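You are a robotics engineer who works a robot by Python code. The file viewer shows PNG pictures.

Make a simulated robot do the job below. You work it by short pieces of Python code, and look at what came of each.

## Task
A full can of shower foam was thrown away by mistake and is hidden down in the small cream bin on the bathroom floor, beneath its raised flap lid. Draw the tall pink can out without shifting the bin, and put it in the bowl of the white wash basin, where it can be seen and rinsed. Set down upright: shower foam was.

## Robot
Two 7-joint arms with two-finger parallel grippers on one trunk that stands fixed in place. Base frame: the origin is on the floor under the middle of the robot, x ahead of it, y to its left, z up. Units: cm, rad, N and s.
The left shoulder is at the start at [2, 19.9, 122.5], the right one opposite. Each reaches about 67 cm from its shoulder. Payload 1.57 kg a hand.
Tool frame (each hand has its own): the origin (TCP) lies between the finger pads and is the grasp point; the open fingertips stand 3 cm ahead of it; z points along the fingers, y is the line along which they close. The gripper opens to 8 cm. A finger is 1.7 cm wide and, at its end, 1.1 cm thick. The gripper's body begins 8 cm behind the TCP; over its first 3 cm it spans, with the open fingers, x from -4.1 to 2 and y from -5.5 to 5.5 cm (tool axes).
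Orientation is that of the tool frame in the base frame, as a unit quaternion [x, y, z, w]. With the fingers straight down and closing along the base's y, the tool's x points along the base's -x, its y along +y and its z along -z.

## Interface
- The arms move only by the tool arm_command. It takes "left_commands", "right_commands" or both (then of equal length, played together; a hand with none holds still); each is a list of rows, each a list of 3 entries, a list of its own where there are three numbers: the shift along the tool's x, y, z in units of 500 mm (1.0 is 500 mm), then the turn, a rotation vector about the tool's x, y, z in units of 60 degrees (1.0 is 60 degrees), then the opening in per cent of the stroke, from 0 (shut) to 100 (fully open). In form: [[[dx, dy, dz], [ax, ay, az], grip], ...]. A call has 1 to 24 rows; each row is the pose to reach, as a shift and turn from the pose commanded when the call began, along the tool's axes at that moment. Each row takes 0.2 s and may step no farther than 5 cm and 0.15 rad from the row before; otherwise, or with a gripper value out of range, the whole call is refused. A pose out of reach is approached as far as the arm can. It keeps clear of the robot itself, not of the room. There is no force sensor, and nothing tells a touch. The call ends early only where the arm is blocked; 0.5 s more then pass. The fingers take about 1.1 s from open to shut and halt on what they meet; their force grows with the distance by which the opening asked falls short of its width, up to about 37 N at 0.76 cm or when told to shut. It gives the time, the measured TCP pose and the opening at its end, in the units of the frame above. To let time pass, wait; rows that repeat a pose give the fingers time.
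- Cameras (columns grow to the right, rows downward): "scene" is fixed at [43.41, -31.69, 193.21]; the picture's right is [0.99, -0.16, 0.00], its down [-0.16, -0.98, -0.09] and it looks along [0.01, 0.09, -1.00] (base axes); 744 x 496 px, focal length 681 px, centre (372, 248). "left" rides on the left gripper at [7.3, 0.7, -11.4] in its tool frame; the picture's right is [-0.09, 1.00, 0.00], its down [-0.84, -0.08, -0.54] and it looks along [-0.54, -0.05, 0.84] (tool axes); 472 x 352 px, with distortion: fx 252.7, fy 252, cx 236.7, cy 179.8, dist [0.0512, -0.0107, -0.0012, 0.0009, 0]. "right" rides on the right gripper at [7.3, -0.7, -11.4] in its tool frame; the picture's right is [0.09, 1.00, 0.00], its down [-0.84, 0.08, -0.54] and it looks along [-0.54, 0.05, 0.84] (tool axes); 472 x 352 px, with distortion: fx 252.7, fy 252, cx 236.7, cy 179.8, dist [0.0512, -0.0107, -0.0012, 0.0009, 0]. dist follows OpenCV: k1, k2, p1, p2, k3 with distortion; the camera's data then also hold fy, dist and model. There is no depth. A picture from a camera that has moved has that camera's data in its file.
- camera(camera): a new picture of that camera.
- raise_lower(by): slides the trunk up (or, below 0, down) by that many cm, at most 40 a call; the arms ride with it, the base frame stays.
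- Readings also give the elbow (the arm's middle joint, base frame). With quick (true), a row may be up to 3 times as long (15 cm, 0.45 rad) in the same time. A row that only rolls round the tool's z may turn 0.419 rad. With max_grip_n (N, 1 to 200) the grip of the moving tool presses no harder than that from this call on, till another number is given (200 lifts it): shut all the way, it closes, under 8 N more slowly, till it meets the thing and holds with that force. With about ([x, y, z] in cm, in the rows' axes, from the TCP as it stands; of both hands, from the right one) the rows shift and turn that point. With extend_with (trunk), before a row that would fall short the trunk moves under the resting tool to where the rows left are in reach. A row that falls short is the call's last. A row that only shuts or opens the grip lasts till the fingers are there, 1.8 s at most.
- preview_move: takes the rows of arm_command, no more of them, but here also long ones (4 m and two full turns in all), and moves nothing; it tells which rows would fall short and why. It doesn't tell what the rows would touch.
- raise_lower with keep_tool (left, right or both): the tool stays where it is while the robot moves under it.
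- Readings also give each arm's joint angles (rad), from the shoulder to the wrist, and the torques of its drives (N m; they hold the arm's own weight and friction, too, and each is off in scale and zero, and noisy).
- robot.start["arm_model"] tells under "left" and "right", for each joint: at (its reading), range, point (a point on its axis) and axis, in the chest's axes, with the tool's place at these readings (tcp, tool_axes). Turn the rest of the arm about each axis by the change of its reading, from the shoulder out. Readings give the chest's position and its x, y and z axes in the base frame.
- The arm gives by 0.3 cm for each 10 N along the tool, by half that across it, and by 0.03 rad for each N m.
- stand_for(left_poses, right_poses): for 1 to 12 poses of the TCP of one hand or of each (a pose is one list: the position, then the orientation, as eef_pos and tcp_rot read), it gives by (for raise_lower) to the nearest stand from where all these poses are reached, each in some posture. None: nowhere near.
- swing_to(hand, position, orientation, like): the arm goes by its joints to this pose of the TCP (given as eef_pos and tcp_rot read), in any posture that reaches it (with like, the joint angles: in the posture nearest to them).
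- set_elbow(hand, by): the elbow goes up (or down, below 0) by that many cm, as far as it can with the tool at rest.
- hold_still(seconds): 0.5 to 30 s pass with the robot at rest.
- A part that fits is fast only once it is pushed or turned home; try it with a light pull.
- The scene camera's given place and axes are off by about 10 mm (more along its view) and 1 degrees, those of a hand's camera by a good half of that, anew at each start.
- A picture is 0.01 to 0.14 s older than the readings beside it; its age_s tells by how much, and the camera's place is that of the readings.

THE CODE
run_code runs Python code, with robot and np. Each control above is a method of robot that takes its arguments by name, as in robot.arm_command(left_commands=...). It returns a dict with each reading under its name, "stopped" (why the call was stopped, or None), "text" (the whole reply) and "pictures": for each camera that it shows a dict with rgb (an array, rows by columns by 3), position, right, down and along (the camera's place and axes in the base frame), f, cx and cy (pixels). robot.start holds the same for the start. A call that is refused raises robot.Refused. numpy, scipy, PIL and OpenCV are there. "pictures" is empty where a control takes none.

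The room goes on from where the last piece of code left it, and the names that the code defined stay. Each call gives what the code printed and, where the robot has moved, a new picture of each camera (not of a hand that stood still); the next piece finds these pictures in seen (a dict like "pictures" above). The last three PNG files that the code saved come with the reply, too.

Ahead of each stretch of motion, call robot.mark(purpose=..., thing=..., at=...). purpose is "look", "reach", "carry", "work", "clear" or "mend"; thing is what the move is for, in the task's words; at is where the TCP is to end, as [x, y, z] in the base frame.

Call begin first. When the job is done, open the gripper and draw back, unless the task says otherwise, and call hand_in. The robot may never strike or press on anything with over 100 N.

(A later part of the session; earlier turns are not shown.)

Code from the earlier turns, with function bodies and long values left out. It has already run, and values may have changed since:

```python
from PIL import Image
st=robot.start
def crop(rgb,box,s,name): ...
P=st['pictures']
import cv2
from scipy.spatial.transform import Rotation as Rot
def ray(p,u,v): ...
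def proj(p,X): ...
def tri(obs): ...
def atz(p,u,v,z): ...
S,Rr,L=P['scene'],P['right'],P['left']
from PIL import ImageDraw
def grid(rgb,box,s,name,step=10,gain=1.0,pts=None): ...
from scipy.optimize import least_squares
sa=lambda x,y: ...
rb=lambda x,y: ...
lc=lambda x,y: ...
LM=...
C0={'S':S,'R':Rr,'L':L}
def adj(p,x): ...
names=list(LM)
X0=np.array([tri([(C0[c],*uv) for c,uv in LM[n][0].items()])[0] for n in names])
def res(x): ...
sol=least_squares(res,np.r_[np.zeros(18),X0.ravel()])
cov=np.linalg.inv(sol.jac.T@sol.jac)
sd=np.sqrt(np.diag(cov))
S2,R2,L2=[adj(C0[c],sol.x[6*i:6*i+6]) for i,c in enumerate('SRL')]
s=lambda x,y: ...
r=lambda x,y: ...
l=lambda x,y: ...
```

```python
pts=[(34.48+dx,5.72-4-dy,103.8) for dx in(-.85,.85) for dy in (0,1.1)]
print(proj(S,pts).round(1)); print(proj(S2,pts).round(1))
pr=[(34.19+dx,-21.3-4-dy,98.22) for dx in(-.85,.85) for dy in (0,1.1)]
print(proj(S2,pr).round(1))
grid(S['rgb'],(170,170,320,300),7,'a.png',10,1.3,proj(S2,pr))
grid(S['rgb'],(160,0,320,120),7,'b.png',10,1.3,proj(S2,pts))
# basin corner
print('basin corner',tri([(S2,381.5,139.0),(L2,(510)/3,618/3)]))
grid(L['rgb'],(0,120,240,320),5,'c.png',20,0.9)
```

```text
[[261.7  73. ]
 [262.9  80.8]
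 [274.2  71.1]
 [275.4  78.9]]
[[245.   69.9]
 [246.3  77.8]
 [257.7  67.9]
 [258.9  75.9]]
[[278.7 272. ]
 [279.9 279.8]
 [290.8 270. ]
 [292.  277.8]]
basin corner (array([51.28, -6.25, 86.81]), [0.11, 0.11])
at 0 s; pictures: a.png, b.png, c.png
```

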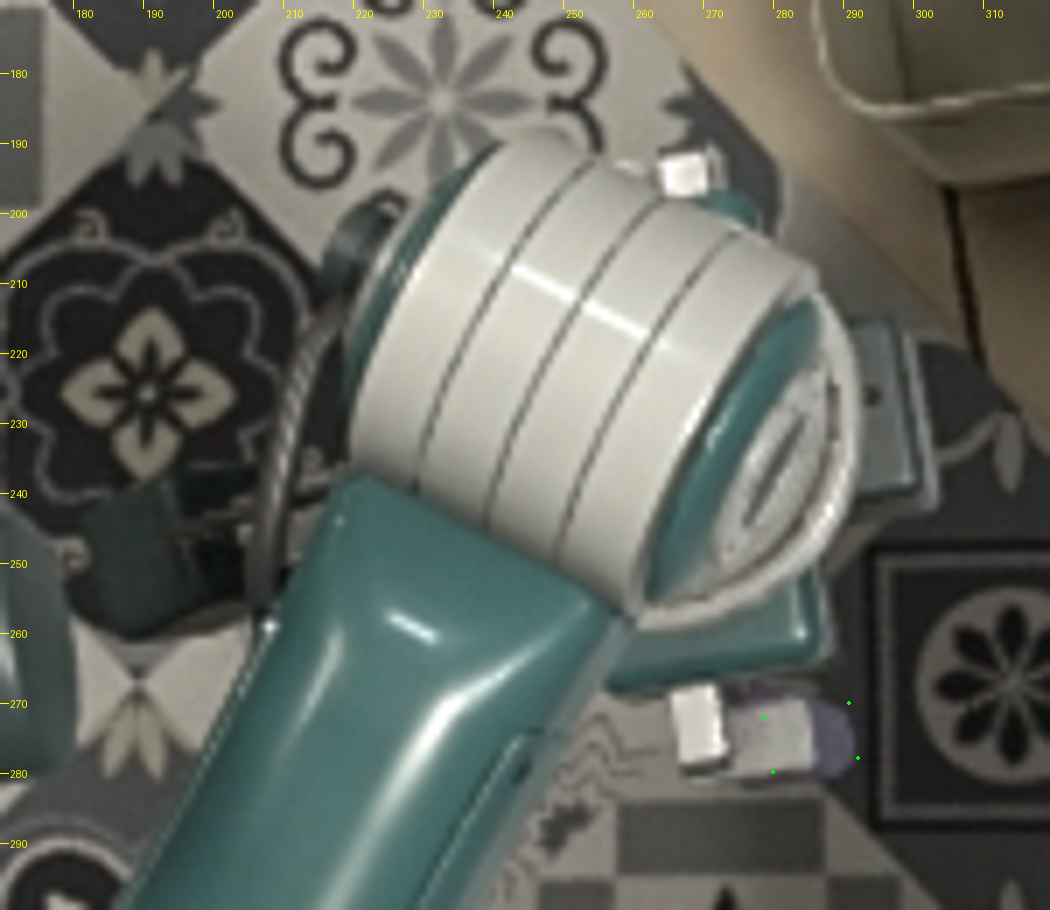

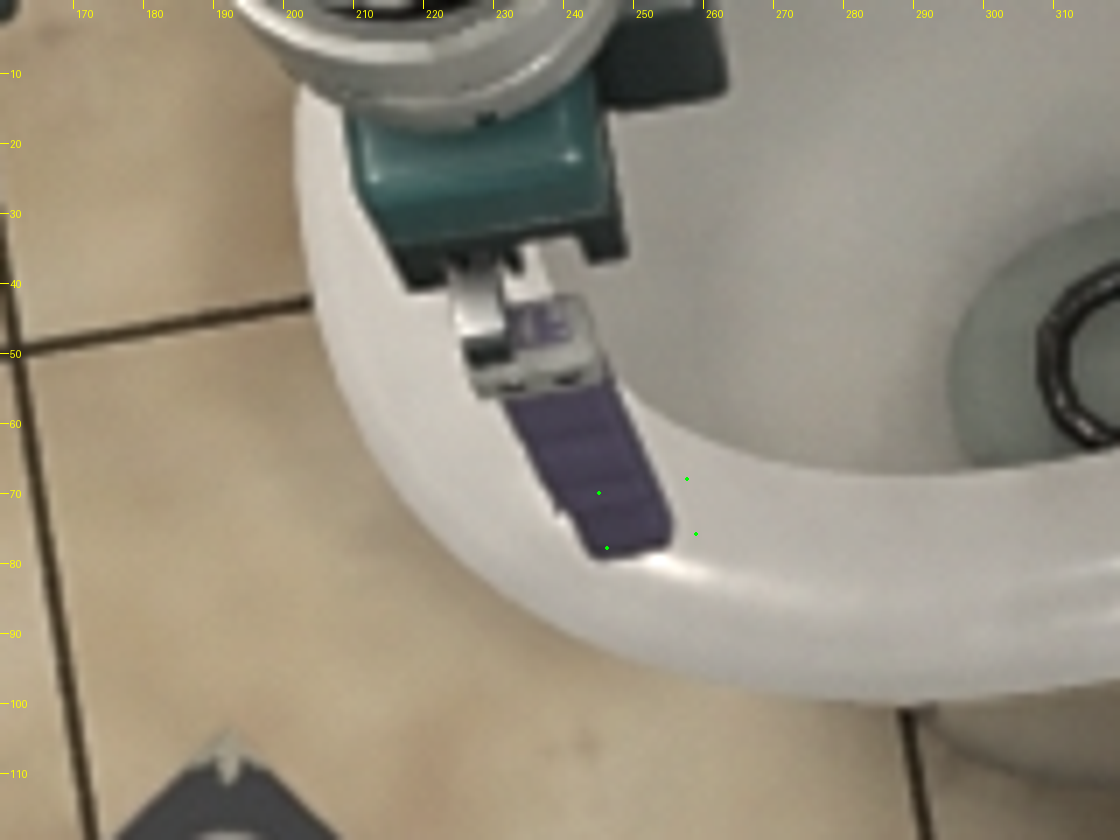

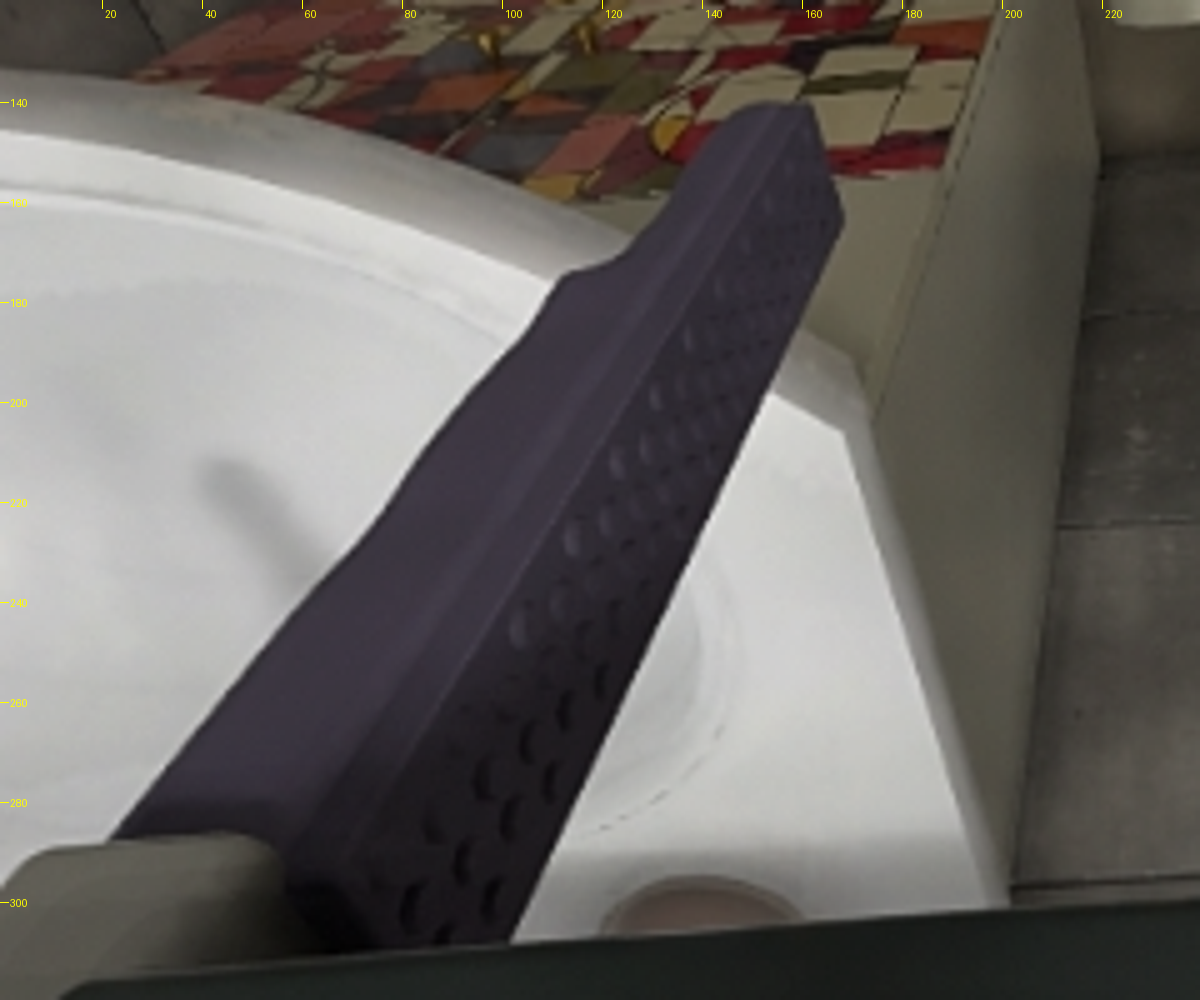

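```python
LM['bcorner']=({'S':(381.5,139.0),'L':(168.3,206.0)},None)
names=list(LM)
X0=np.array([tri([(C0[c],*uv) for c,uv in LM[n][0].items()])[0] for n in names])
def res2(x):
    Sx=adj(S,x[:6])
    e=list((proj(Sx,[(34.48,0.75,103.8)])[0]-(249.8,78.2))/1.0)+list((proj(Sx,[(35.04,-25.85,98.22)])[0]-(291,274.8))/1.5)
    return np.r_[res(x),e]
sol=least_squares(res2,np.r_[np.zeros(18),X0.ravel()])
print(sol.cost, sol.x[:18].reshape(3,6).round(4))
cov=np.linalg.inv(sol.jac.T@sol.jac); sd=np.sqrt(np.diag(cov))
for n,Xn,e in zip(names,sol.x[18:].reshape(-1,3),sd[18:].reshape(-1,3)): print(n,Xn.round(2),e.round(2))
S2,R2,L2=[adj(C0[c],sol.x[6*i:6*i+6]) for i,c in enumerate('SRL')]
xS,xR,xL=sol.x[:18].reshape(3,6)
def stretch(rgb,lo,hi):
    g=cv2.GaussianBlur(rgb.astype(np.float32).mean(2),(0,0),0.8)
    return np.repeat(np.clip((g-lo)/(hi-lo)*255,0,255).astype(np.uint8)[...,None],3,2)
grid(stretch(S['rgb'],130,215),(320,150,580,490),4,'a.png',20)
grid(stretch(Rr['rgb'],190,240),(0,120,330,330),4,'b.png',20)
grid(stretch(L['rgb'],180,240),(0,130,210,310),5,'c.png',20)
```

```text
17.104832830588386 [[ 9.886e-01 -1.137e-01 -4.763e-01 -3.300e-03 -1.170e-02 -9.800e-03]
 [-2.192e-01  1.933e-01  2.953e-01 -1.100e-03 -1.400e-03  5.000e-04]
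 [ 3.902e-01  1.600e-01  5.000e-04  4.000e-03  3.000e-04 -0.000e+00]]
flower [ 32.48 -18.6    0.32] [0.49 0.47 0.19]
clover [ 28.56 -42.07   0.31] [0.51 0.5  0.19]
black [ 42.14 -32.22   0.31] [0.52 0.49 0.2 ]
corner [ 53.69 -34.26   0.31] [0.54 0.5  0.2 ]
sq1 [ 27.65 -12.02   0.23] [0.49 0.47 0.2 ]
sq2 [ 26.18 -23.19   0.32] [0.5  0.47 0.19]
tileX [ 3.352e+01 -4.998e+01 -4.000e-02] [0.52 0.51 0.19]
grate [ 4.742e+01 -6.248e+01 -1.000e-02] [0.56 0.58 0.2 ]
tileW [ 3.384e+01 -6.686e+01  3.000e-02] [0.55 0.6  0.2 ]
cap [41.93  8.38 21.84] [0.42 0.4  0.78]
rimNp [31.41 15.41 24.05] [0.41 0.41 0.84]
rimNm [31.42  1.34 24.71] [0.4  0.38 0.72]
knob [ 52.64 -32.47  42.99] [0.42 0.39 0.7 ]
ovf [ 71.01 -32.15  83.19] [0.27 0.25 0.4 ]
bcorner [51.5  -6.25 86.96] [0.17 0.19 0.41]
at 0 s; pictures: a.png, b.png, c.png
```

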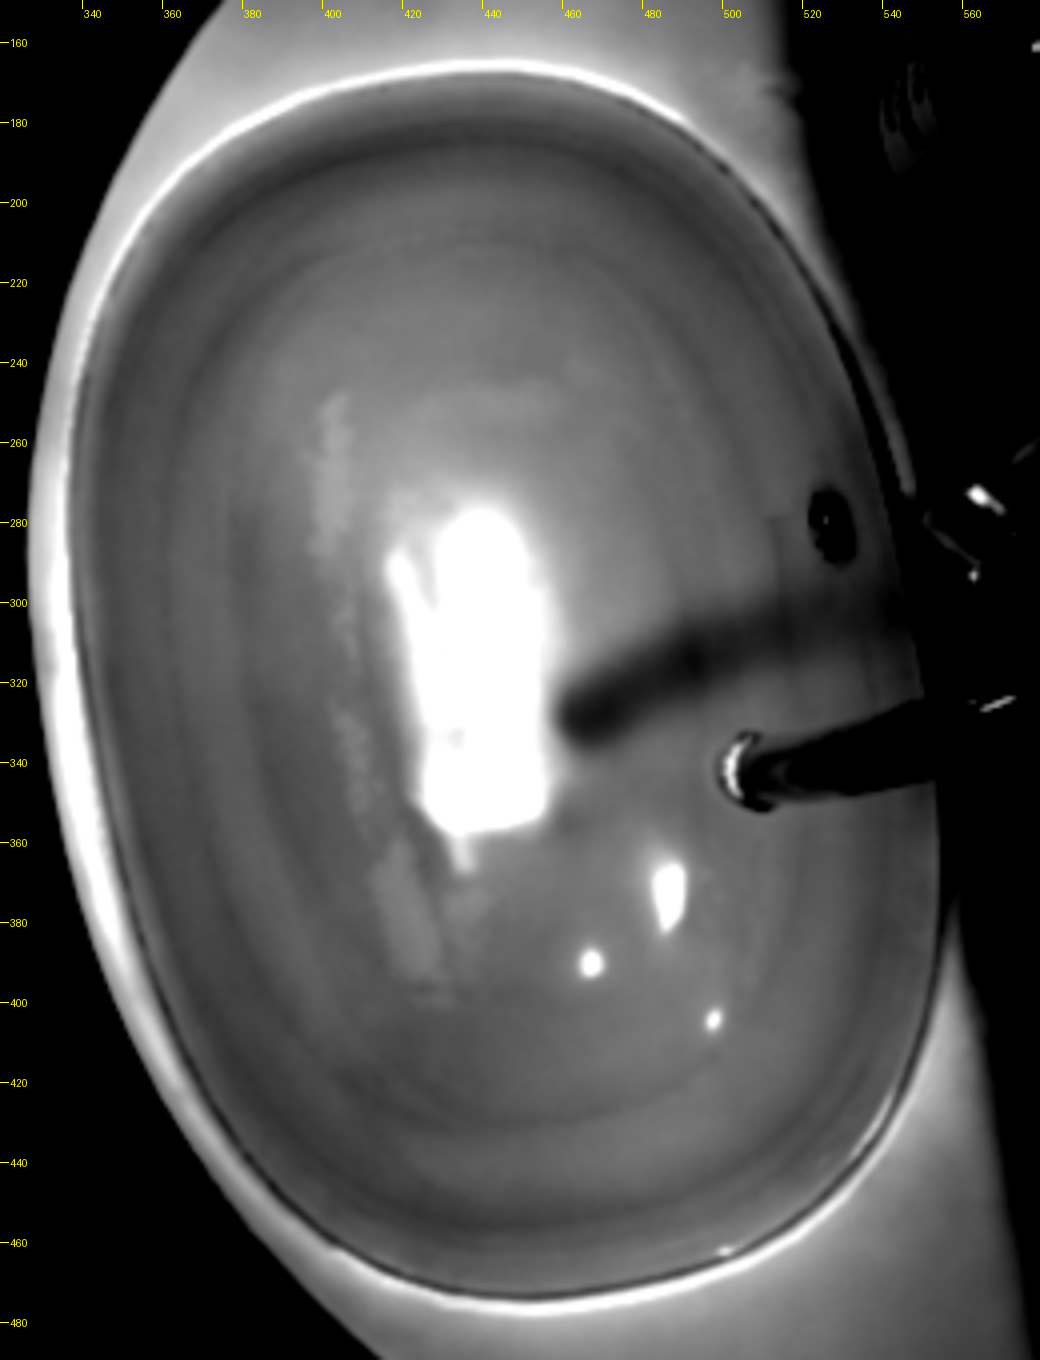

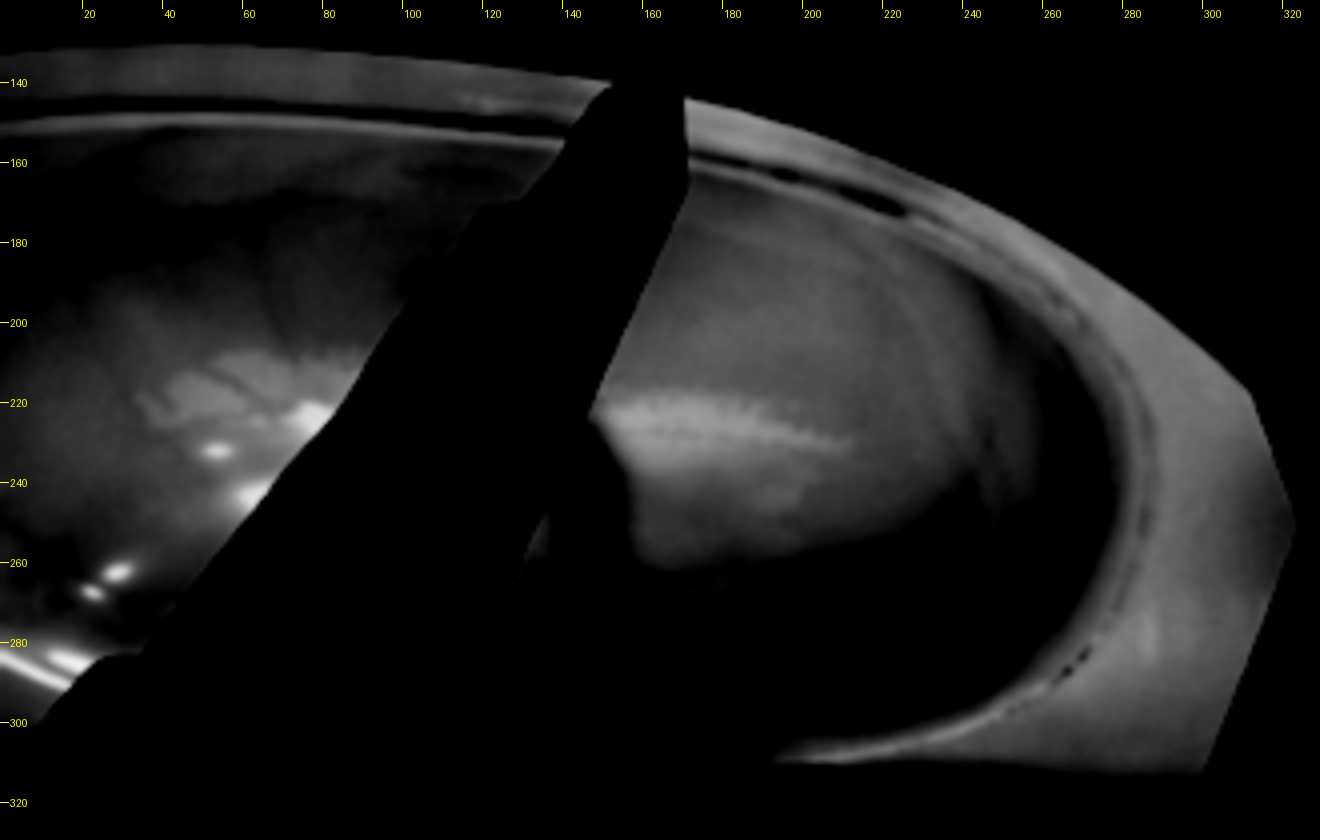

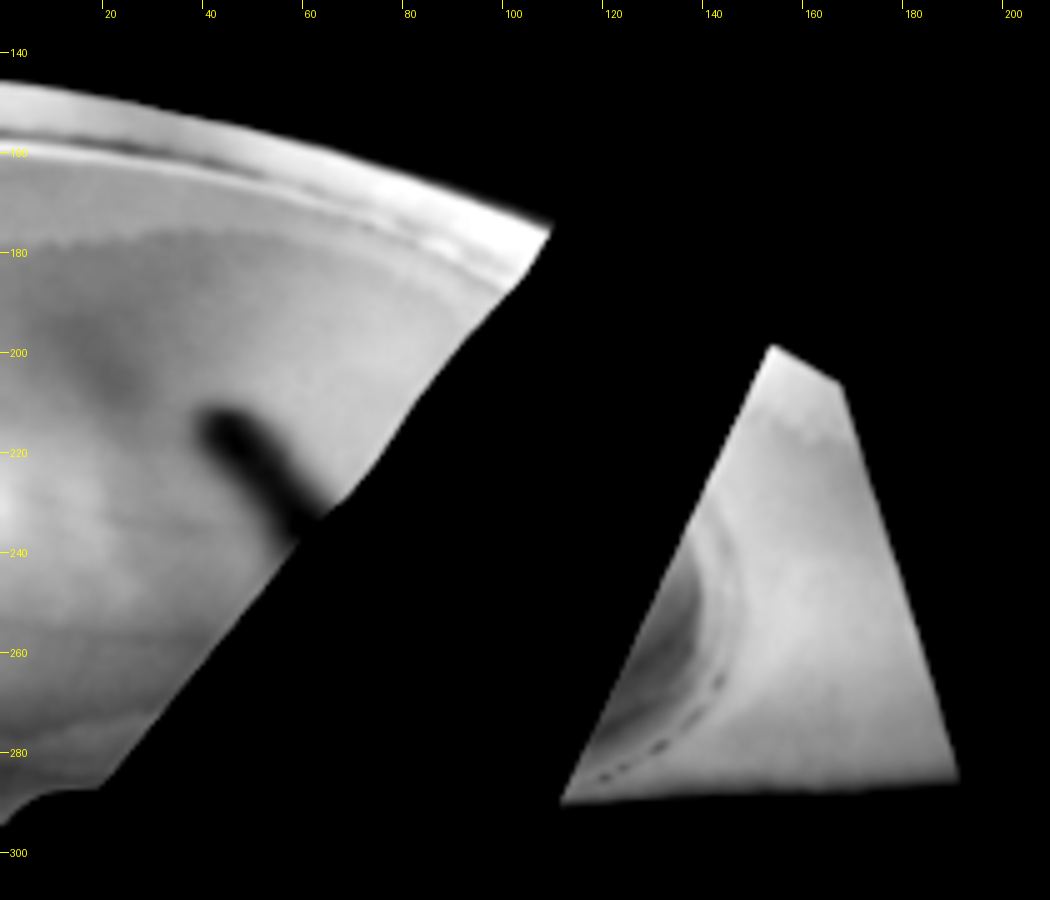

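```python
print('shadow',tri([(S2,465,329),(L2,44.5,215.5)]), tri([(S2,459,330),(L2,41,212.5)]))
print('shadow R', proj(R2,tri([(S2,465,329),(L2,44.5,215.5)])[0]))
print('rim outer',[tuple(atz(S2,u,v,87)[:2]) for u,v in[(381.5,139),(360,170),(340,212),(329,255),(326,290),(332,350),(352,410),(380,455),(415,490)]])
print('bowl',[tuple(atz(S2,u,v,86.5)[:2]) for u,v in[(442,166),(380,181),(348,215),(336,280),(345,360),(380,445),(450,476),(520,455),(554,380),(545,280),(510,200)]])
for z in (76,80): print('rings',z,[tuple(atz(S2,u,v,z)[:2]) for u,v in[(435,210),(378,290),(450,432),(497,300),(438,318)]])
for z in (100,105,110,115): print('spout',z,atz(S2,508,342,z),atz(S2,560,332,z+5))
for z in (115,120,125,130): print('shelf',z,atz(S2,576,98,z),atz(S2,652,470,z))
print('toilet',[tuple(atz(S2,u,v,42)[:2]) for u,v in[(203,20),(215,68),(245,92),(290,100),(340,94),(380,75)]])
print('toilet L',[tuple(atz(L2,u,v,42)[:2]) for u,v in[(290,0),(280,35),(278,70),(283,105),(300,133)]])
print('cab bottom corner',tri([(R2,*rb(843,515)),(L2,*lc(835,488))]))
print(robot.preview_move.__doc__)
```

```text
shadow (array([ 60.92, -38.52,  74.68]), [0.07, 0.07]) (array([ 59.82, -38.51,  74.98]), [0.08, 0.08])
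shadow R [[135.83015097 213.85977886]]
rim outer [(np.float64(51.5), np.float64(-6.25)), (np.float64(47.33), np.float64(-10.59)), (np.float64(43.16), np.float64(-16.65)), (np.float64(40.38), np.float64(-23.02)), (np.float64(39.05), np.float64(-28.31)), (np.float64(38.49), np.float64(-37.55)), (np.float64(40.05), np.float64(-47.01)), (np.float64(43.14), np.float64(-54.35)), (np.float64(47.5), np.float64(-60.35))]
bowl [(np.float64(60.26), np.float64(-11.97)), (np.float64(50.17), np.float64(-12.74)), (np.float64(44.31), np.float64(-17.25)), (np.float64(40.81), np.float64(-27.01)), (np.float64(40.2), np.float64(-39.42)), (np.float64(43.38), np.float64(-52.98)), (np.float64(53.13), np.float64(-59.33)), (np.float64(64.24), np.float64(-58.05)), (np.float64(71.51), np.float64(-47.8)), (np.float64(73.02), np.float64(-32.4)), (np.float64(69.92), np.float64(-19.08))]
rings 76 [(np.float64(59.29), np.float64(-17.41)), (np.float64(47.27), np.float64(-29.41)), (np.float64(55.26), np.float64(-54.94)), (np.float64(67.08), np.float64(-34.46)), (np.float64(56.57), np.float64(-35.81))]
rings 80 [(np.float64(58.78), np.float64(-17.91)), (np.float64(47.17), np.float64(-29.49)), (np.float64(54.88), np.float64(-54.15)), (np.float64(66.3), np.float64(-34.37)), (np.float64(56.16), np.float64(-35.67))]
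spout 100 [ 62.86 -39.74 100.  ] [ 68.7  -39.17 105.  ]
spout 105 [ 61.87 -39.31 105.  ] [ 67.31 -38.75 110.  ]
spout 110 [ 60.87 -38.88 110.  ] [ 65.93 -38.33 115.  ]
spout 115 [ 59.88 -38.45 115.  ] [ 64.54 -37.91 120.  ]
shelf 115 [ 72.92 -11.89 115.  ] [ 73.22 -55.11 115.  ]
shelf 120 [ 71.08 -13.17 120.  ] [ 71.37 -53.61 120.  ]
shelf 125 [ 69.25 -14.46 125.  ] [ 69.51 -52.11 125.  ]
shelf 130 [ 67.42 -15.74 130.  ] [ 67.66 -50.61 130.  ]
toilet [(np.float64(18.96), np.float64(38.46)), (np.float64(20.01), np.float64(26.9)), (np.float64(25.87), np.float64(20.3)), (np.float64(35.61), np.float64(16.83)), (np.float64(46.97), np.float64(16.38)), (np.float64(56.64), np.float64(19.27))]
toilet L [(np.float64(25.97), np.float64(19.92)), (np.float64(32.95), np.float64(17.6)), (np.float64(41.22), np.float64(17.12)), (np.float64(51.04), np.float64(18.64)), (np.float64(60.5), np.float64(24.13))]
cab bottom corner (array([53.29, -7.47, 15.16]), [0.03, 0.03])
None
at 0 s; pictures: none, as the robot has not moved
```

```python
AM=st['arm_model']
def fk(h,q,chest):
    m=AM[h];R=np.eye(3);t=np.zeros(3);pts=[]
    for i in range(7):
        a=np.array(m['axis'][i]);p=np.array(m['point'][i]);a=a/np.linalg.norm(a)
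        pts.append(R@p+t+chest)
        Ri=Rot.from_rotvec(a*(q[i]-m['at'][i])).as_matrix()
        t=R@(p-Ri@p)+t;R=R@Ri
    return R@np.array(m['tcp'])+t+chest, R@np.array(m['tool_axes']).T, np.array(pts)
def ori(tilt,az,flip=True):
    t,a=np.radians([tilt,az]);h=np.array([np.cos(a),np.sin(a),0])
    z=h*np.sin(t)+np.array([0,0,-np.cos(t)])
    x=h*np.cos(t)+np.array([0,0,np.sin(t)])
    if not flip:x=-x
    return np.stack([x,np.cross(z,x),z],1)
def ik(h,p,R,chest,q0,w=0.02):
    rg=np.array(AM[h]['range'])
    def f(q):
        a,B,_=fk(h,q,chest);return np.r_[a-p,20*Rot.from_matrix(B@R.T).as_rotvec(),w*(q-q0)]
    s_=least_squares(f,np.clip(q0,rg[:,0]+.03,rg[:,1]-.03),bounds=(rg[:,0]+.02,rg[:,1]-.02))
    return s_.x,np.linalg.norm(s_.fun[:6])
q0=np.array(st['right_joint angles'])
ch=np.array([-.06,.07,62.52])
for tilt in (25,30,35,40):
  for az in (10,20,30):
    R=ori(tilt,az);p=np.array([41.9,8.4,20.0])
    q,e=ik('right',p,R,ch,np.array([.8,0,-1.2,.6,-1,.3,0]))
    o=robot.stand_for(right_poses=[list(p)+list(Rot.from_matrix(R).as_quat())])
    print(tilt,az,q.round(2),round(e,2),fk('right',q,ch)[2][3].round(1),o.get('by'))
print(o['text'])
print('cam far',atz(S2,178,248,114),'motor',atz(S2,302,230,111),atz(S2,298,228,115))
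print('base',atz(S2,123,57,30),atz(S2,110,150,30),atz(S2,123,57,120))
```

```text
25 10 [ 0.92 -0.38 -1.57  0.43 -2.48  0.82  0.97] 1.06 [18.8 -8.5 49.6] None
25 20 [ 0.93 -0.38 -1.57  0.38 -2.36  0.75  0.71] 0.51 [18.9 -8.5 49.8] None
25 30 [ 0.94 -0.38 -1.58  0.32 -2.2   0.69  0.41] 0.19 [19.1 -8.5 50. ] None
30 10 [ 0.88 -0.38 -1.57  0.45 -2.63  0.79  1.08] 0.46 [18.3 -8.5 49. ] None
30 20 [ 1.   -0.35 -1.96  0.5  -2.22  0.66  0.99] 0.0 [19.6 -9.4 49.9] None
30 30 [ 1.   -0.26 -1.88  0.59 -2.2   0.61  0.76] 0.0 [ 20.4 -11.3  49.7] None
35 10 [ 0.86 -0.38 -1.64  0.47 -2.75  0.77  1.23] 0.0 [17.8 -8.5 48.5] None
35 20 [ 0.91 -0.25 -1.75  0.67 -2.63  0.71  1.14] 0.0 [ 19.5 -11.4  48.4] None
35 30 [ 0.89 -0.16 -1.64  0.74 -2.6   0.65  0.85] 0.0 [ 19.8 -13.3  47.8] None
40 10 [ 0.89 -0.34 -1.88  0.57 -2.76  0.77  1.49] 0.0 [18.3 -9.4 48.3] None
40 20 [ 0.87 -0.2  -1.75  0.75 -2.84  0.71  1.3 ] 0.0 [ 19.2 -12.5  47.5] None
40 30 [ 0.81 -0.11 -1.54  0.82 -2.84  0.63  0.94] 0.0 [ 18.9 -14.5  46.3] None
by: None
cam far [ 24.33 -21.6  114.  ] motor [ 38.57 -21.5  111.  ] [ 38.44 -21.7  115.  ]
base [-3.67 37.92 30.  ] [-9.86 15.52 30.  ] [ 22.92  -0.64 120.  ]
at 0 s; pictures: scene
```

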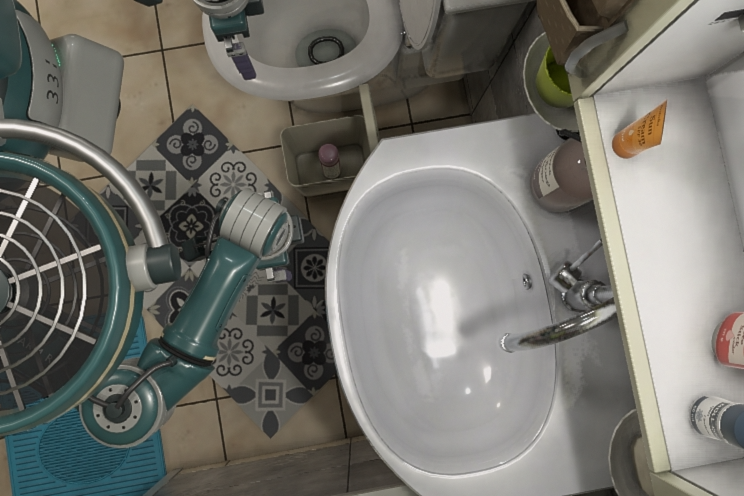

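```python
def pose(o,h): return np.array(o[h+'_eef_pos'],float),Rot.from_quat(o[h+'_tcp_rot']).as_matrix()
def row(p0,R0,p,R,g):
    return [list(R0.T@(np.array(p)-p0)/50),list(Rot.from_matrix(R0.T@R).as_rotvec()/(np.pi/3)),float(g)]
def sf(h,p,R):
    return robot.stand_for(**{h+'_poses':[list(map(float,p))+list(Rot.from_matrix(R).as_quat())]})['by']
for tilt,az in ((30,25),(35,25),(40,30),(45,30)):
  for flip in (True,False):
    print(tilt,az,flip,[(z,sf('right',(41.9,8.4,z),ori(tilt,az,flip))) for z in (20,22,24,27,30,40)])
for tilt in (0,10,20,30):
    print('left',tilt,[(z,sf('left',(41.9,8.4,z),ori(tilt,0,False))) for z in (19,22,25)])
p0,R0=pose(st,'right')
for tilt,az in ((30,25),(35,25),(40,30)):
    o=robot.preview_move(right_commands=[row(p0,R0,(36,-8,92),ori(tilt,az+90*0,False),100),row(p0,R0,(41.9,8.4,80),ori(tilt,az,False),100)])
    print(o['text'])
grid(S['rgb'],(0,0,200,496),3,'a.png',20,1.3)
```

```text
30 25 True [(20, None), (22, None), (24, None), (27, None), (30, None), (40, None)]
30 25 False [(20, None), (22, None), (24, None), (27, None), (30, None), (40, None)]
35 25 True [(20, None), (22, -60.0), (24, -60.0), (27, None), (30, None), (40, None)]
35 25 False [(20, None), (22, -60.0), (24, -60.0), (27, None), (30, None), (40, None)]
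40 30 True [(20, None), (22, -60.0), (24, -60.0), (27, None), (30, None), (40, None)]
40 30 False [(20, None), (22, -60.0), (24, -60.0), (27, None), (30, None), (40, None)]
45 30 True [(20, -60.0), (22, -60.0), (24, -60.0), (27, -60.0), (30, -50.0), (40, -40.0)]
45 30 False [(20, -60.0), (22, -60.0), (24, -60.0), (27, -60.0), (30, -50.0), (40, -40.0)]
left 0 [(19, None), (22, None), (25, None)]
left 10 [(19, None), (22, -60.0), (25, -60.0)]
left 20 [(19, -60.0), (22, -60.0), (25, -60.0)]
left 30 [(19, -60.0), (22, -60.0), (25, -60.0)]
right hand would fall short: row 2 (row 2: the arm would meet the robot's body; short by 0.4 cm and 0.0 rad; no clear posture reaches the last pose from here; with extend_with the robot looks for a place from which the rows are in reach)
every row is in reach
every row is in reach
at 0 s; pictures: scene, a.png
```

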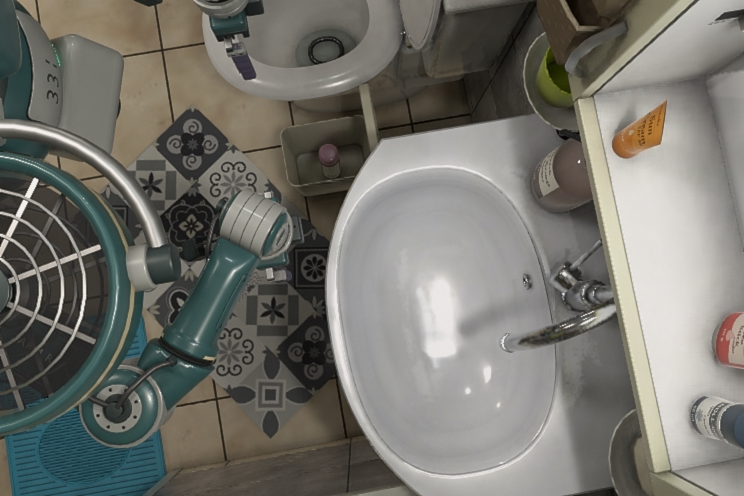

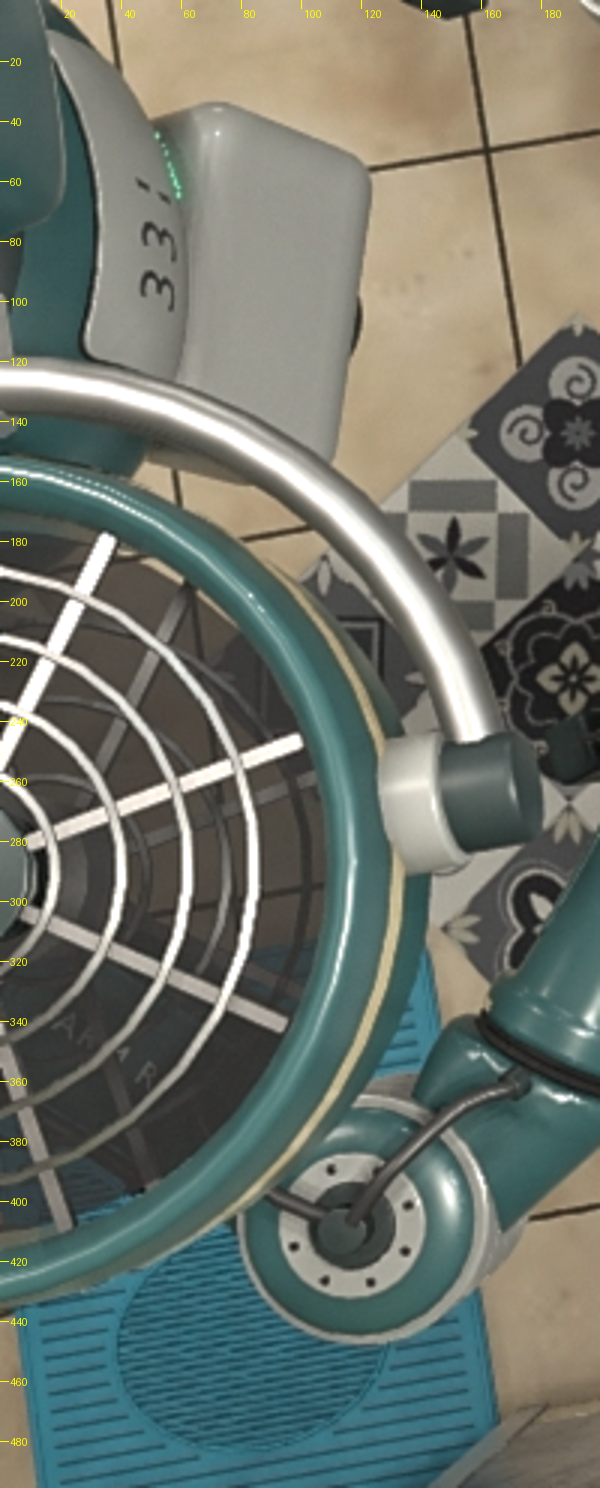

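```python
from scipy.spatial.transform import Slerp
cmd={h:pose(st,h) for h in('left','right')}
def Rz(d): return Rot.from_euler('z',d,degrees=True).as_matrix()
def ease(t,a=0.2):
    t=np.clip(t,0,1);v=1/(1-a)
    return v*t*t/(2*a) if t<a else (1-v*(1-t)**2/(2*a) if t>1-a else v*(t-a/2))
def rows_of(h,path):
    p0,R0=cmd[h];return [row(p0,R0,p,R,g) for p,R,g in path]
def steps(h,path):
    ps=[cmd[h]]+[(p,R) for p,R,g in path]
    return (round(max(np.linalg.norm(np.array(a[0])-b[0]) for a,b in zip(ps,ps[1:])),2),round(max(Rot.from_matrix(a[1].T@b[1]).magnitude() for a,b in zip(ps,ps[1:])),3))
TILT,AZ=36,22
pre=np.array([41.0,8.0,93.0])
N=24
pR0=cmd['right'][0];pL0=cmd['left'][0]
pathR=[];pathL=[]
for i in range(1,N+1):
    u=ease(i/N,0.12);w=ease((i-2)/(N-2),0.3)
    Rt=Rot.from_rotvec(np.radians(TILT)*w*np.array([np.sin(np.radians(AZ)),-np.cos(np.radians(AZ)),0])).as_matrix()
    pathR.append((pR0+(pre-pR0)*w,Rt@ori(0,180+(AZ-180)*u),100+(88-100)*w))
    v=ease(i/13,0.3)
    pathL.append((pL0+(np.array([29,19.5,111])-pL0)*v,ori(20*v,-30*v,False),100))
print(np.abs(pathR[-1][1]-ori(TILT,AZ)).max(),steps('right',pathR),steps('left',pathL))
print(robot.preview_move(left_commands=rows_of('left',pathL),right_commands=rows_of('right',pathR))['text'])
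p0,R0=cmd['right']
for tl,az in((33,20),(33,25),(36,14),(36,18),(36,22),(39,14),(39,10)):
  for z in (81,80):
    rr=[pathR[k] for k in (5,11,17,23)]+[(np.array([41.1,8.1,z]),ori(tl,az),88)]
    rl=[pathL[k] for k in (12,13,17,23,23)]
    print(tl,az,z,robot.preview_move(left_commands=rows_of('left',rl),right_commands=rows_of('right',rr))['text'][:170])
q=q0.copy();ch=np.array([-.06,.07,122.52])
for p,R,g in pathR[1::2]:
    q,e=ik('right',p,R,ch,q);print(q.round(2),round(e,2),fk('right',q,ch)[2][3].round(1))
```

```text
1.1102230246251565e-16 (np.float64(2.02), 0.137) (np.float64(1.69), 0.069)
left hand would fall short: row 6, 7, 8, 9, 10, 11, 12, 13, 14, 15, 16, 17, 18, 19, 20, 21 (row 6: the arm would meet the robot's body; short by 1.7 cm and 0.07 rad; the last pose is in reach with the trunk moved by 5.0 cm; with extend_with the robot looks for a place from which the rows are in reach)
right hand would fall short: row 20 (row 20: the arm would meet the other arm; short by 1.0 cm and 0.087 rad; the last pose is in reach with the trunk moved by 10.0 cm; with extend_with the robot looks for a place from which the rows are in reach)
33 20 81 left hand would fall short: row 1, 2, 3, 4 (row 1: the arm would meet the robot's body; short by 9.2 cm and 0.367 rad; the last pose is in reach with the trunk moved by 5
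33 20 80 left hand would fall short: row 1, 2, 3, 4 (row 1: the arm would meet the robot's body; short by 9.2 cm and 0.367 rad; the last pose is in reach with the trunk moved by 5
33 25 81 left hand would fall short: row 1, 2, 3, 4 (row 1: the arm would meet the robot's body; short by 9.2 cm and 0.367 rad; the last pose is in reach with the trunk moved by 5
33 25 80 left hand would fall short: row 1, 2, 3, 4 (row 1: the arm would meet the robot's body; short by 9.2 cm and 0.367 rad; the last pose is in reach with the trunk moved by 5
36 14 81 left hand would fall short: row 1, 2, 3, 4 (row 1: the arm would meet the robot's body; short by 9.2 cm and 0.367 rad; the last pose is in reach with the trunk moved by 5
36 14 80 left hand would fall short: row 1, 2, 3, 4 (row 1: the arm would meet the robot's body; short by 9.2 cm and 0.367 rad; the last pose is in reach with the trunk moved by 5
36 18 81 left hand would fall short: row 1, 2, 3, 4 (row 1: the arm would meet the robot's body; short by 9.2 cm and 0.367 rad; the last pose is in reach with the trunk moved by 5
36 18 80 left hand would fall short: row 1, 2, 3, 4 (row 1: the arm would meet the robot's body; short by 9.2 cm and 0.367 rad; the last pose is in reach with the trunk moved by 5
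36 22 81 left hand would fall short: row 1, 2, 3, 4 (row 1: the arm would meet the robot's body; short by 9.2 cm and 0.367 rad; the last pose is in reach with the trunk moved by 5
36 22 80 left hand would fall short: row 1, 2, 3, 4 (row 1: the arm would meet the robot's body; short by 9.2 cm and 0.367 rad; the last pose is in reach with the trunk moved by 5
39 14 81 left hand would fall short: row 1, 2, 3, 4 (row 1: the arm would meet the robot's body; short by 9.2 cm and 0.367 rad; the last pose is in reach with the trunk moved by 5
39 14 80 left hand would fall short: row 1, 2, 3, 4 (row 1: the arm would meet the robot's body; short by 9.2 cm and 0.367 rad; the last pose is in reach with the trunk moved by 5
39 10 81 left hand would fall short: row 1, 2, 3, 4 (row 1: the arm would meet the robot's body; short by 9.2 cm and 0.367 rad; the last pose is in reach with the trunk moved by 5
39 10 80 left hand would fall short: row 1, 2, 3, 4 (row 1: the arm would meet the robot's body; short by 9.2 cm and 0.367 rad; the last pose is in reach with the trunk moved by 5
[ 1.49  0.91 -1.48  1.83 -1.61  1.61 -2.14] 0.0 [ 18.6 -37.1 121.4]
[ 1.48  0.9  -1.48  1.83 -1.62  1.6  -1.88] 0.0 [ 18.8 -36.9 121.3]
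[ 1.46  0.86 -1.47  1.85 -1.66  1.57 -1.56] 0.0 [ 19.4 -36.3 120.9]
[ 1.43  0.8  -1.47  1.87 -1.73  1.52 -1.21] 0.0 [ 20.4 -35.1 120.2]
[ 1.38  0.7  -1.46  1.88 -1.85  1.47 -0.84] 0.0 [ 21.6 -33.2 119. ]
[ 1.32  0.59 -1.46  1.86 -1.99  1.43 -0.49] 0.0 [ 22.7 -30.9 117.6]
[ 1.26  0.47 -1.44  1.82 -2.14  1.41 -0.16] 0.0 [ 23.5 -28.3 115.8]
[ 1.18  0.34 -1.43  1.74 -2.3   1.4   0.14] 0.0 [ 23.7 -25.4 113.9]
[ 1.1   0.21 -1.41  1.64 -2.46  1.37  0.42] 0.0 [ 23.5 -22.3 112. ]
[ 1.02  0.1  -1.37  1.53 -2.6   1.34  0.66] 0.0 [ 22.8 -19.7 110.5]
[ 0.96  0.03 -1.33  1.46 -2.7   1.32  0.88] 0.0 [ 22.  -18.  109.3]
[ 0.94  0.   -1.31  1.43 -2.74  1.31  0.95] 0.0 [ 21.6 -17.4 108.9]
at 0 s; pictures: scene
```

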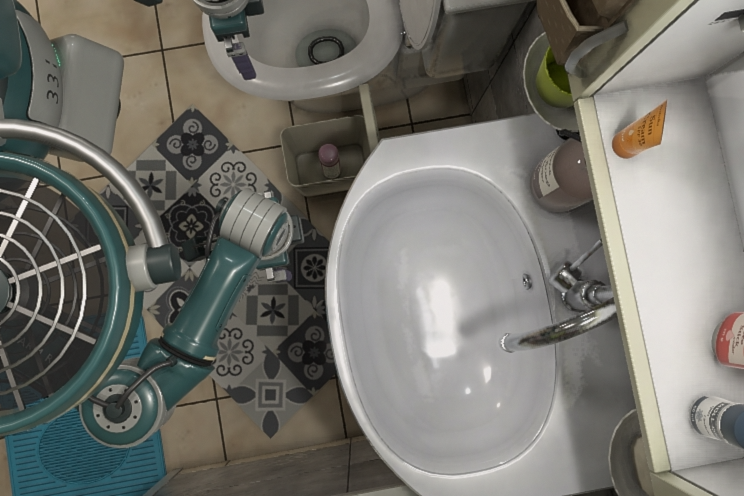

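```python
def handcam(h,p,R):
    P0=st['pictures'][h];p0,R0=pose(st,h);M=R@R0.T
    P0={'left':L2,'right':R2}[h]
    q=dict(P0);q['position']=p+M@(np.array(P0['position'])-p0)
    for k in('right','down','along'):q[k]=M@np.array(P0[k])
    return q
def mkL(pe,tl,az,n=13):
    return [(pL0+(np.array(pe)-pL0)*ease(i/n,.3),ori(tl*ease(i/n,.3),az*ease(i/n,.3),False),100) for i in range(1,25)]
for pe,tl,az in [((33,22,108),15,-25),((35,22,108),20,-25),((35,23,108),25,-20),((36,23,109),25,-30),((34,22,107),25,-35),((38,24,108),20,-35),((37,25,108),30,-30),((36,22,108),10,-30),((34,21,107),0,-30),((38,24,107),0,-40)]:
    pl=mkL(pe,tl,az);c=handcam('left',pl[-1][0]-[0,0,60],pl[-1][1])
    cp=c['position'];X=np.array([41.9,8.4,21.8]);k=(41-X[2])/(cp[2]-X[2])
    print(pe,tl,az,proj(c,X).round(0),(X+k*(cp-X)).round(1),robot.preview_move(left_commands=rows_of('left',pl),right_commands=rows_of('right',pathR))['text'][:260])
```

```text
(33, 22, 108) 15 -25 [[186. 120.]] [32.6 18.4 41. ] left hand would fall short: row 8, 9, 10, 11, 12, 13, 14, 15, 16, 17, 18, 19, 20, 21, 22, 23, 24 (row 8: the arm would meet the robot's body; short by 1.6 cm and 0.052 rad; the last pose is in reach with the trunk moved by 5.0 cm; with extend_with the robot lo
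(35, 22, 108) 20 -25 [[175.  94.]] [33.1 18.8 41. ] left hand would fall short: row 9, 10, 11, 12, 13, 14, 15, 16, 17, 18, 19, 20, 21, 22, 23, 24 (row 9: the arm would meet the robot's body; short by 1.7 cm and 0.052 rad; the last pose is in reach with the trunk moved by 5.0 cm; with extend_with the robot looks
(35, 23, 108) 25 -20 [[157.  75.]] [32.2 19.3 41. ] left hand would fall short: row 8, 9, 10, 11, 12, 13, 14, 15, 16, 17, 18, 19, 20, 21, 22, 23, 24 (row 8: the arm would meet the robot's body; short by 1.9 cm and 0.07 rad; the last pose is in reach with the trunk moved by 5.0 cm; with extend_with the robot loo
(36, 23, 109) 25 -30 [[171.  75.]] [33.6 20.  41. ] left hand would fall short: row 8, 9, 10, 11, 12, 13, 14, 15, 16, 17, 18, 19, 20, 21, 22, 23, 24 (row 8: the arm would meet the robot's body; short by 1.9 cm and 0.07 rad; the last pose is in reach with the trunk moved by 5.0 cm; with extend_with the robot loo
(34, 22, 107) 25 -35 [[193.  92.]] [32.2 20.5 41. ] left hand would fall short: row 8, 9, 10, 11, 12, 13, 14, 15, 16, 17, 18, 19, 20, 21, 22, 23, 24 (row 8: the arm would meet the robot's body; short by 1.7 cm and 0.07 rad; another posture of the arm reaches the last pose; with extend_with the robot looks for a
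(38, 24, 108) 20 -35 [[168.  96.]] [35.3 20.7 41. ] every row is in reach
(37, 25, 108) 30 -30 [[151.  63.]] [33.3 22.  41. ] left hand would fall short: row 8, 9, 10, 11, 12, 13, 14, 15, 16, 17, 18, 19, 20, 21, 22, 23, 24 (row 8: the arm would meet the robot's body; short by 2.0 cm and 0.07 rad; another posture of the arm reaches the last pose; with extend_with the robot looks for a
(36, 22, 108) 10 -30 [[184. 126.]] [35.  18.3 41. ] every row is in reach
(34, 21, 107) 0 -30 [[200. 165.]] [34.9 17.2 41. ] every row is in reach
(38, 24, 107) 0 -40 [[185. 166.]] [37.4 19.2 41. ] every row is in reach
at 0 s; pictures: scene
```

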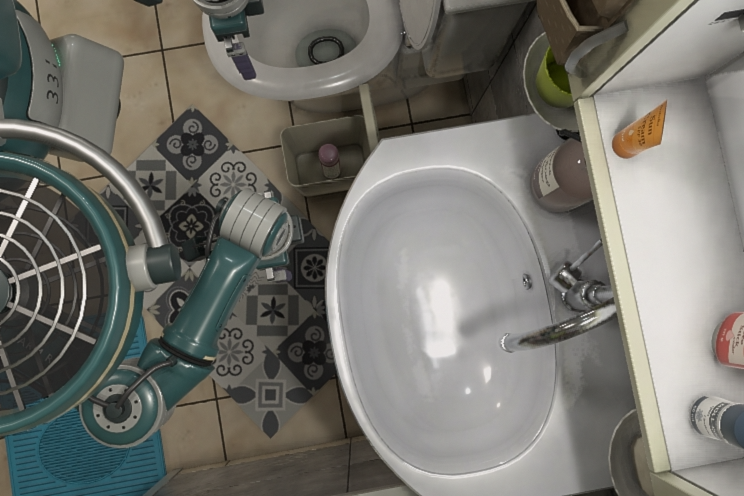

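```python
for z in (36,39,42,45):
    print(z,'R',[tuple(map(float,atz(R2,u,v,z)[:2])) for u,v in[(400,110),(394,135),(415,151)]],'L',[tuple(map(float,atz(L2,u,v,z)[:2])) for u,v in[(305,60),(311,100),(338,118)]],'S',[tuple(map(float,atz(S2,u,v,z)[:2])) for u,v in[(290,67),(340,58),(369,15)]])
pathL=mkL((34.5,21,108.5),0,-18)
print(robot.preview_move(left_commands=rows_of('left',pathL),right_commands=rows_of('right',pathR))['text'])
for tl,az in((33,20),(33,25),(36,14),(36,18),(36,22),(39,14),(39,10)):
  for z in (81,80):
    rr=[pathR[k] for k in (5,11,17,23)]+[(np.array([41.1,8.1,z]),ori(tl,az),88)]
    rl=[pathL[k] for k in (12,13,17,23,23)]
    print(tl,az,z,robot.preview_move(left_commands=rows_of('left',rl),right_commands=rows_of('right',rr))['text'][:170])
```

```text
36 R [(46.63, 29.23), (54.52, 30.96), (59.43, 40.06)] L [(40.38, 25.8), (52.17, 28.43), (59.01, 37.71)] S [(36.49, 26.63), (48.48, 26.89), (56.98, 36.16)]
39 R [(45.85, 27.24), (53.43, 28.9), (58.15, 37.64)] L [(39.91, 25.1), (51.28, 27.64), (57.87, 36.57)] S [(36.64, 25.52), (48.4, 25.77), (56.74, 34.86)]
42 R [(45.07, 25.25), (52.35, 26.84), (56.87, 35.23)] L [(39.45, 24.4), (50.38, 26.84), (56.72, 35.43)] S [(36.79, 24.4), (48.32, 24.65), (56.5, 33.56)]
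45 R [(44.28, 23.26), (51.26, 24.78), (55.59, 32.82)] L [(38.98, 23.7), (49.49, 26.04), (55.57, 34.3)] S [(36.95, 23.28), (48.25, 23.52), (56.26, 32.26)]
every row is in reach
33 20 81 every row is in reach
33 20 80 every row is in reach
33 25 81 every row is in reach
33 25 80 every row is in reach
36 14 81 every row is in reach
36 14 80 every row is in reach
36 18 81 every row is in reach
36 18 80 every row is in reach
36 22 81 every row is in reach
36 22 80 every row is in reach
39 14 81 every row is in reach
39 14 80 every row is in reach
39 10 81 every row is in reach
39 10 80 right hand would fall short: row 5 (row 5: the arm would meet the robot's body; short by 0.9 cm and 0.017 rad; the last pose is in reach with the trunk moved by -5.0 cm;
at 0 s; pictures: scene
```

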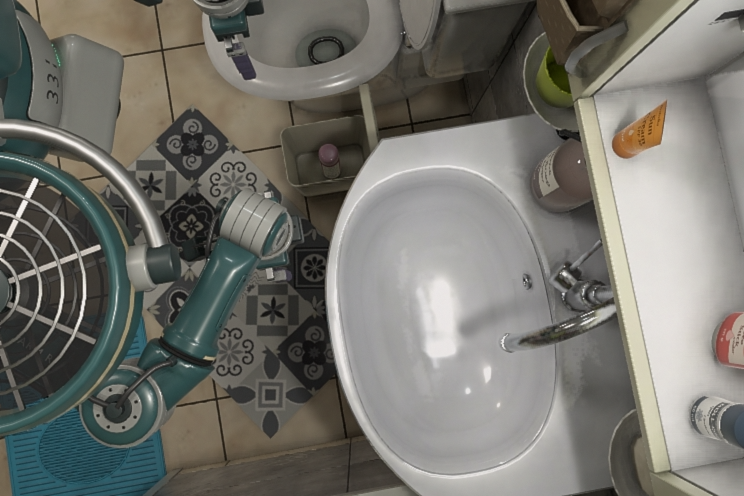

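```python
TILT,AZ=35,18
pathR=[]
for i in range(1,N+1):
    u=ease(i/N,0.12);w=ease((i-2)/(N-2),0.3)
    Rt=Rot.from_rotvec(np.radians(TILT)*w*np.array([np.sin(np.radians(AZ)),-np.cos(np.radians(AZ)),0])).as_matrix()
    pathR.append((pR0+(pre-pR0)*w,Rt@ori(0,180+(AZ-180)*u),100+(90-100)*w))
def play(right=None,left=None,**kw):
    a={}
    if right is not None:a['right_commands']=rows_of('right',right)
    if left is not None:a['left_commands']=rows_of('left',left)
    o=robot.arm_command(**a,**kw)
    for h,pa in(('right',right),('left',left)):
        if pa is not None: cmd[h]=(np.array(pa[-1][0],float),pa[-1][1])
    print(o['text']);return o
ok=False
for pe in [(36,21,112),(37,21,112),(38,21,112)]:
    pathL=mkL(pe,0,-18)
    t=robot.preview_move(left_commands=rows_of('left',pathL),right_commands=rows_of('right',pathR))['text'];print(pe,t,steps('right',pathR))
    if t.startswith('every row'): ok=True;break
if ok:
    robot.mark(purpose='reach',thing='pink can of shower foam',at=[float(x) for x in pre])
    o1=play(pathR,pathL)
```

```text
(36, 21, 112) left hand would fall short: row 9, 10, 11, 12, 13, 14, 15, 16, 17, 18, 19, 20, 21, 22, 23, 24 (row 9: the arm would meet the robot's body; short by 0.8 cm and 0.017 rad; the last pose is in reach with the trunk moved by 5.0 cm; with extend_with the robot looks for a place from which the rows are in reach) (np.float64(2.02), 0.14)
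(37, 21, 112) left hand would fall short: row 10, 11, 12, 13, 14, 15, 16, 17, 18, 19, 20, 21, 22, 23, 24 (row 10: the arm would meet the robot's body; short by 1.2 cm and 0.017 rad; the last pose is in reach with the trunk moved by 5.0 cm; with extend_with the robot looks for a place from which the rows are in reach) (np.float64(2.02), 0.14)
(38, 21, 112) left hand would fall short: row 11, 12, 13, 14, 15, 16, 17, 18, 19, 20, 21, 22, 23, 24 (row 11: the arm would meet the robot's body; short by 1.2 cm and 0.017 rad; the last pose is in reach with the trunk moved by 5.0 cm; with extend_with the robot looks for a place from which the rows are in reach) (np.float64(2.02), 0.14)
at 0 s; pictures: scene
```

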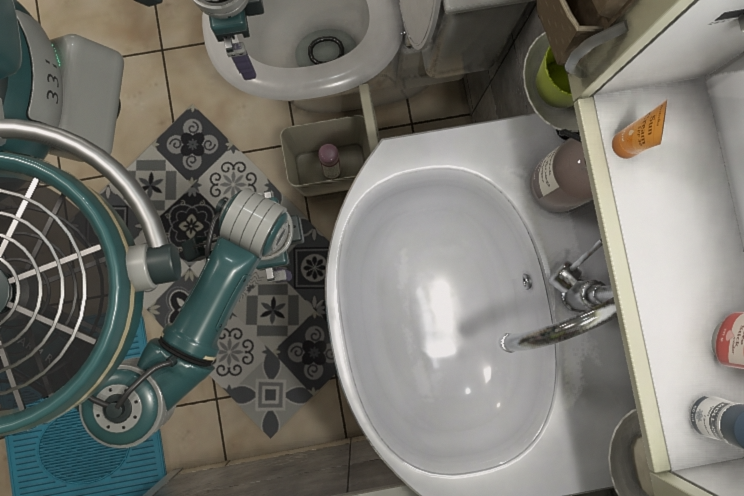

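```python
for pe,tl,az in [((40,21,112),0,-25),((42,21,112),0,-30),((39,21,111),0,-22),((41,21,111),10,-25),((43,21,111),15,-25),((45,21,112),20,-25),((38,21,110),0,-20)]:
    pl=mkL(pe,tl,az);c=handcam('left',pl[-1][0]-[0,0,60],pl[-1][1])
    cp=c['position'];X=np.array([41.9,8.4,21.8]);k=(41-X[2])/(cp[2]-X[2])
    print(pe,tl,az,proj(c,X).round(0),(X+k*(cp-X)).round(1),robot.preview_move(left_commands=rows_of('left',pl),right_commands=rows_of('right',pathR))['text'][:200])
```

```text
(40, 21, 112) 0 -25 [[176. 121.]] [38.3 15.9 41. ] left hand would fall short: row 12, 13, 14, 15, 16, 17, 18, 19, 20, 21, 22, 23, 24 (row 12: the arm would meet the robot's body; short by 0.7 cm and 0.017 rad; the last pose is in reach with the trunk
(42, 21, 112) 0 -30 [[173. 117.]] [39.4 16.1 41. ] every row is in reach
(39, 21, 111) 0 -22 [[175. 126.]] [37.7 15.9 41. ] every row is in reach
(41, 21, 111) 10 -25 [[164.  84.]] [37.8 16.7 41. ] every row is in reach
(43, 21, 111) 15 -25 [[149.  54.]] [38.3 17.1 41. ] every row is in reach
(45, 21, 112) 20 -25 [[133.  15.]] [38.9 17.2 41. ] every row is in reach
(38, 21, 110) 0 -20 [[175. 131.]] [37. 16. 41.] every row is in reach
at 0 s; pictures: scene
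```

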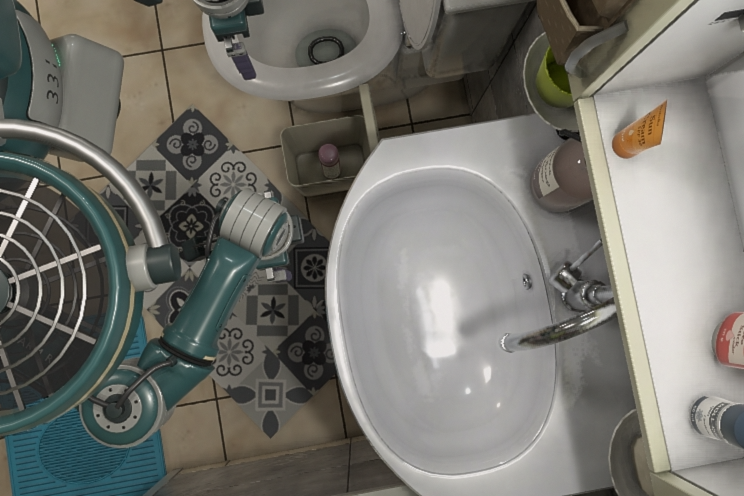

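```python
pathL=mkL((39,21,111),0,-22)
robot.mark(purpose='reach',thing='pink can of shower foam',at=[float(x) for x in pre])
o1=play(pathR,pathL)
```

```text
t: 2.6
left_eef_pos: [37.78, 17.82, 109.89]
left_tcp_rot: [0.15, 0.989, -0.002, -0.001]
left_grip_width: 8.01
left_joint angles: [1.616, 0.644, -1.272, 1.517, 1.597, -1.897, 0.581]
left_joint torques: [8.4, -0.35, 3.5, -0.52, -0.03, -0.05, 0.01]
left_elbow: [22.4, 32.3, 123.68]
right_eef_pos: [35.75, -14.15, 99.14]
right_tcp_rot: [0.485, 0.871, 0.052, 0.049]
right_grip_width: 7.68
right_joint angles: [1.428, 0.738, -1.477, 1.888, -1.777, 1.508, -0.979]
right_joint torques: [7.55, -0.01, 4.94, 0.67, -0.15, -0.19, -0.04]
right_elbow: [21.2, -33.9, 119.61]
left joints allow a turn about the tool's z of: [3.491, -0.873]
right joints allow a turn about the tool's z of: [4.014, -1.92]
trunk travel left (down, up): [-59.5, 64.5]
chest position: [-0.02, 0.02, 122.0]
chest axes: [[1.0, 0.0, 0.0001], [0.0, 1.0, 0.0004], [-0.0001, -0.0004, 1.0]]
stopped in row 11 (left hand): the arm was blocked (arm near the robot's body); the commanded pose is now the measured one
at 3 s; pictures: scene, right, left
```

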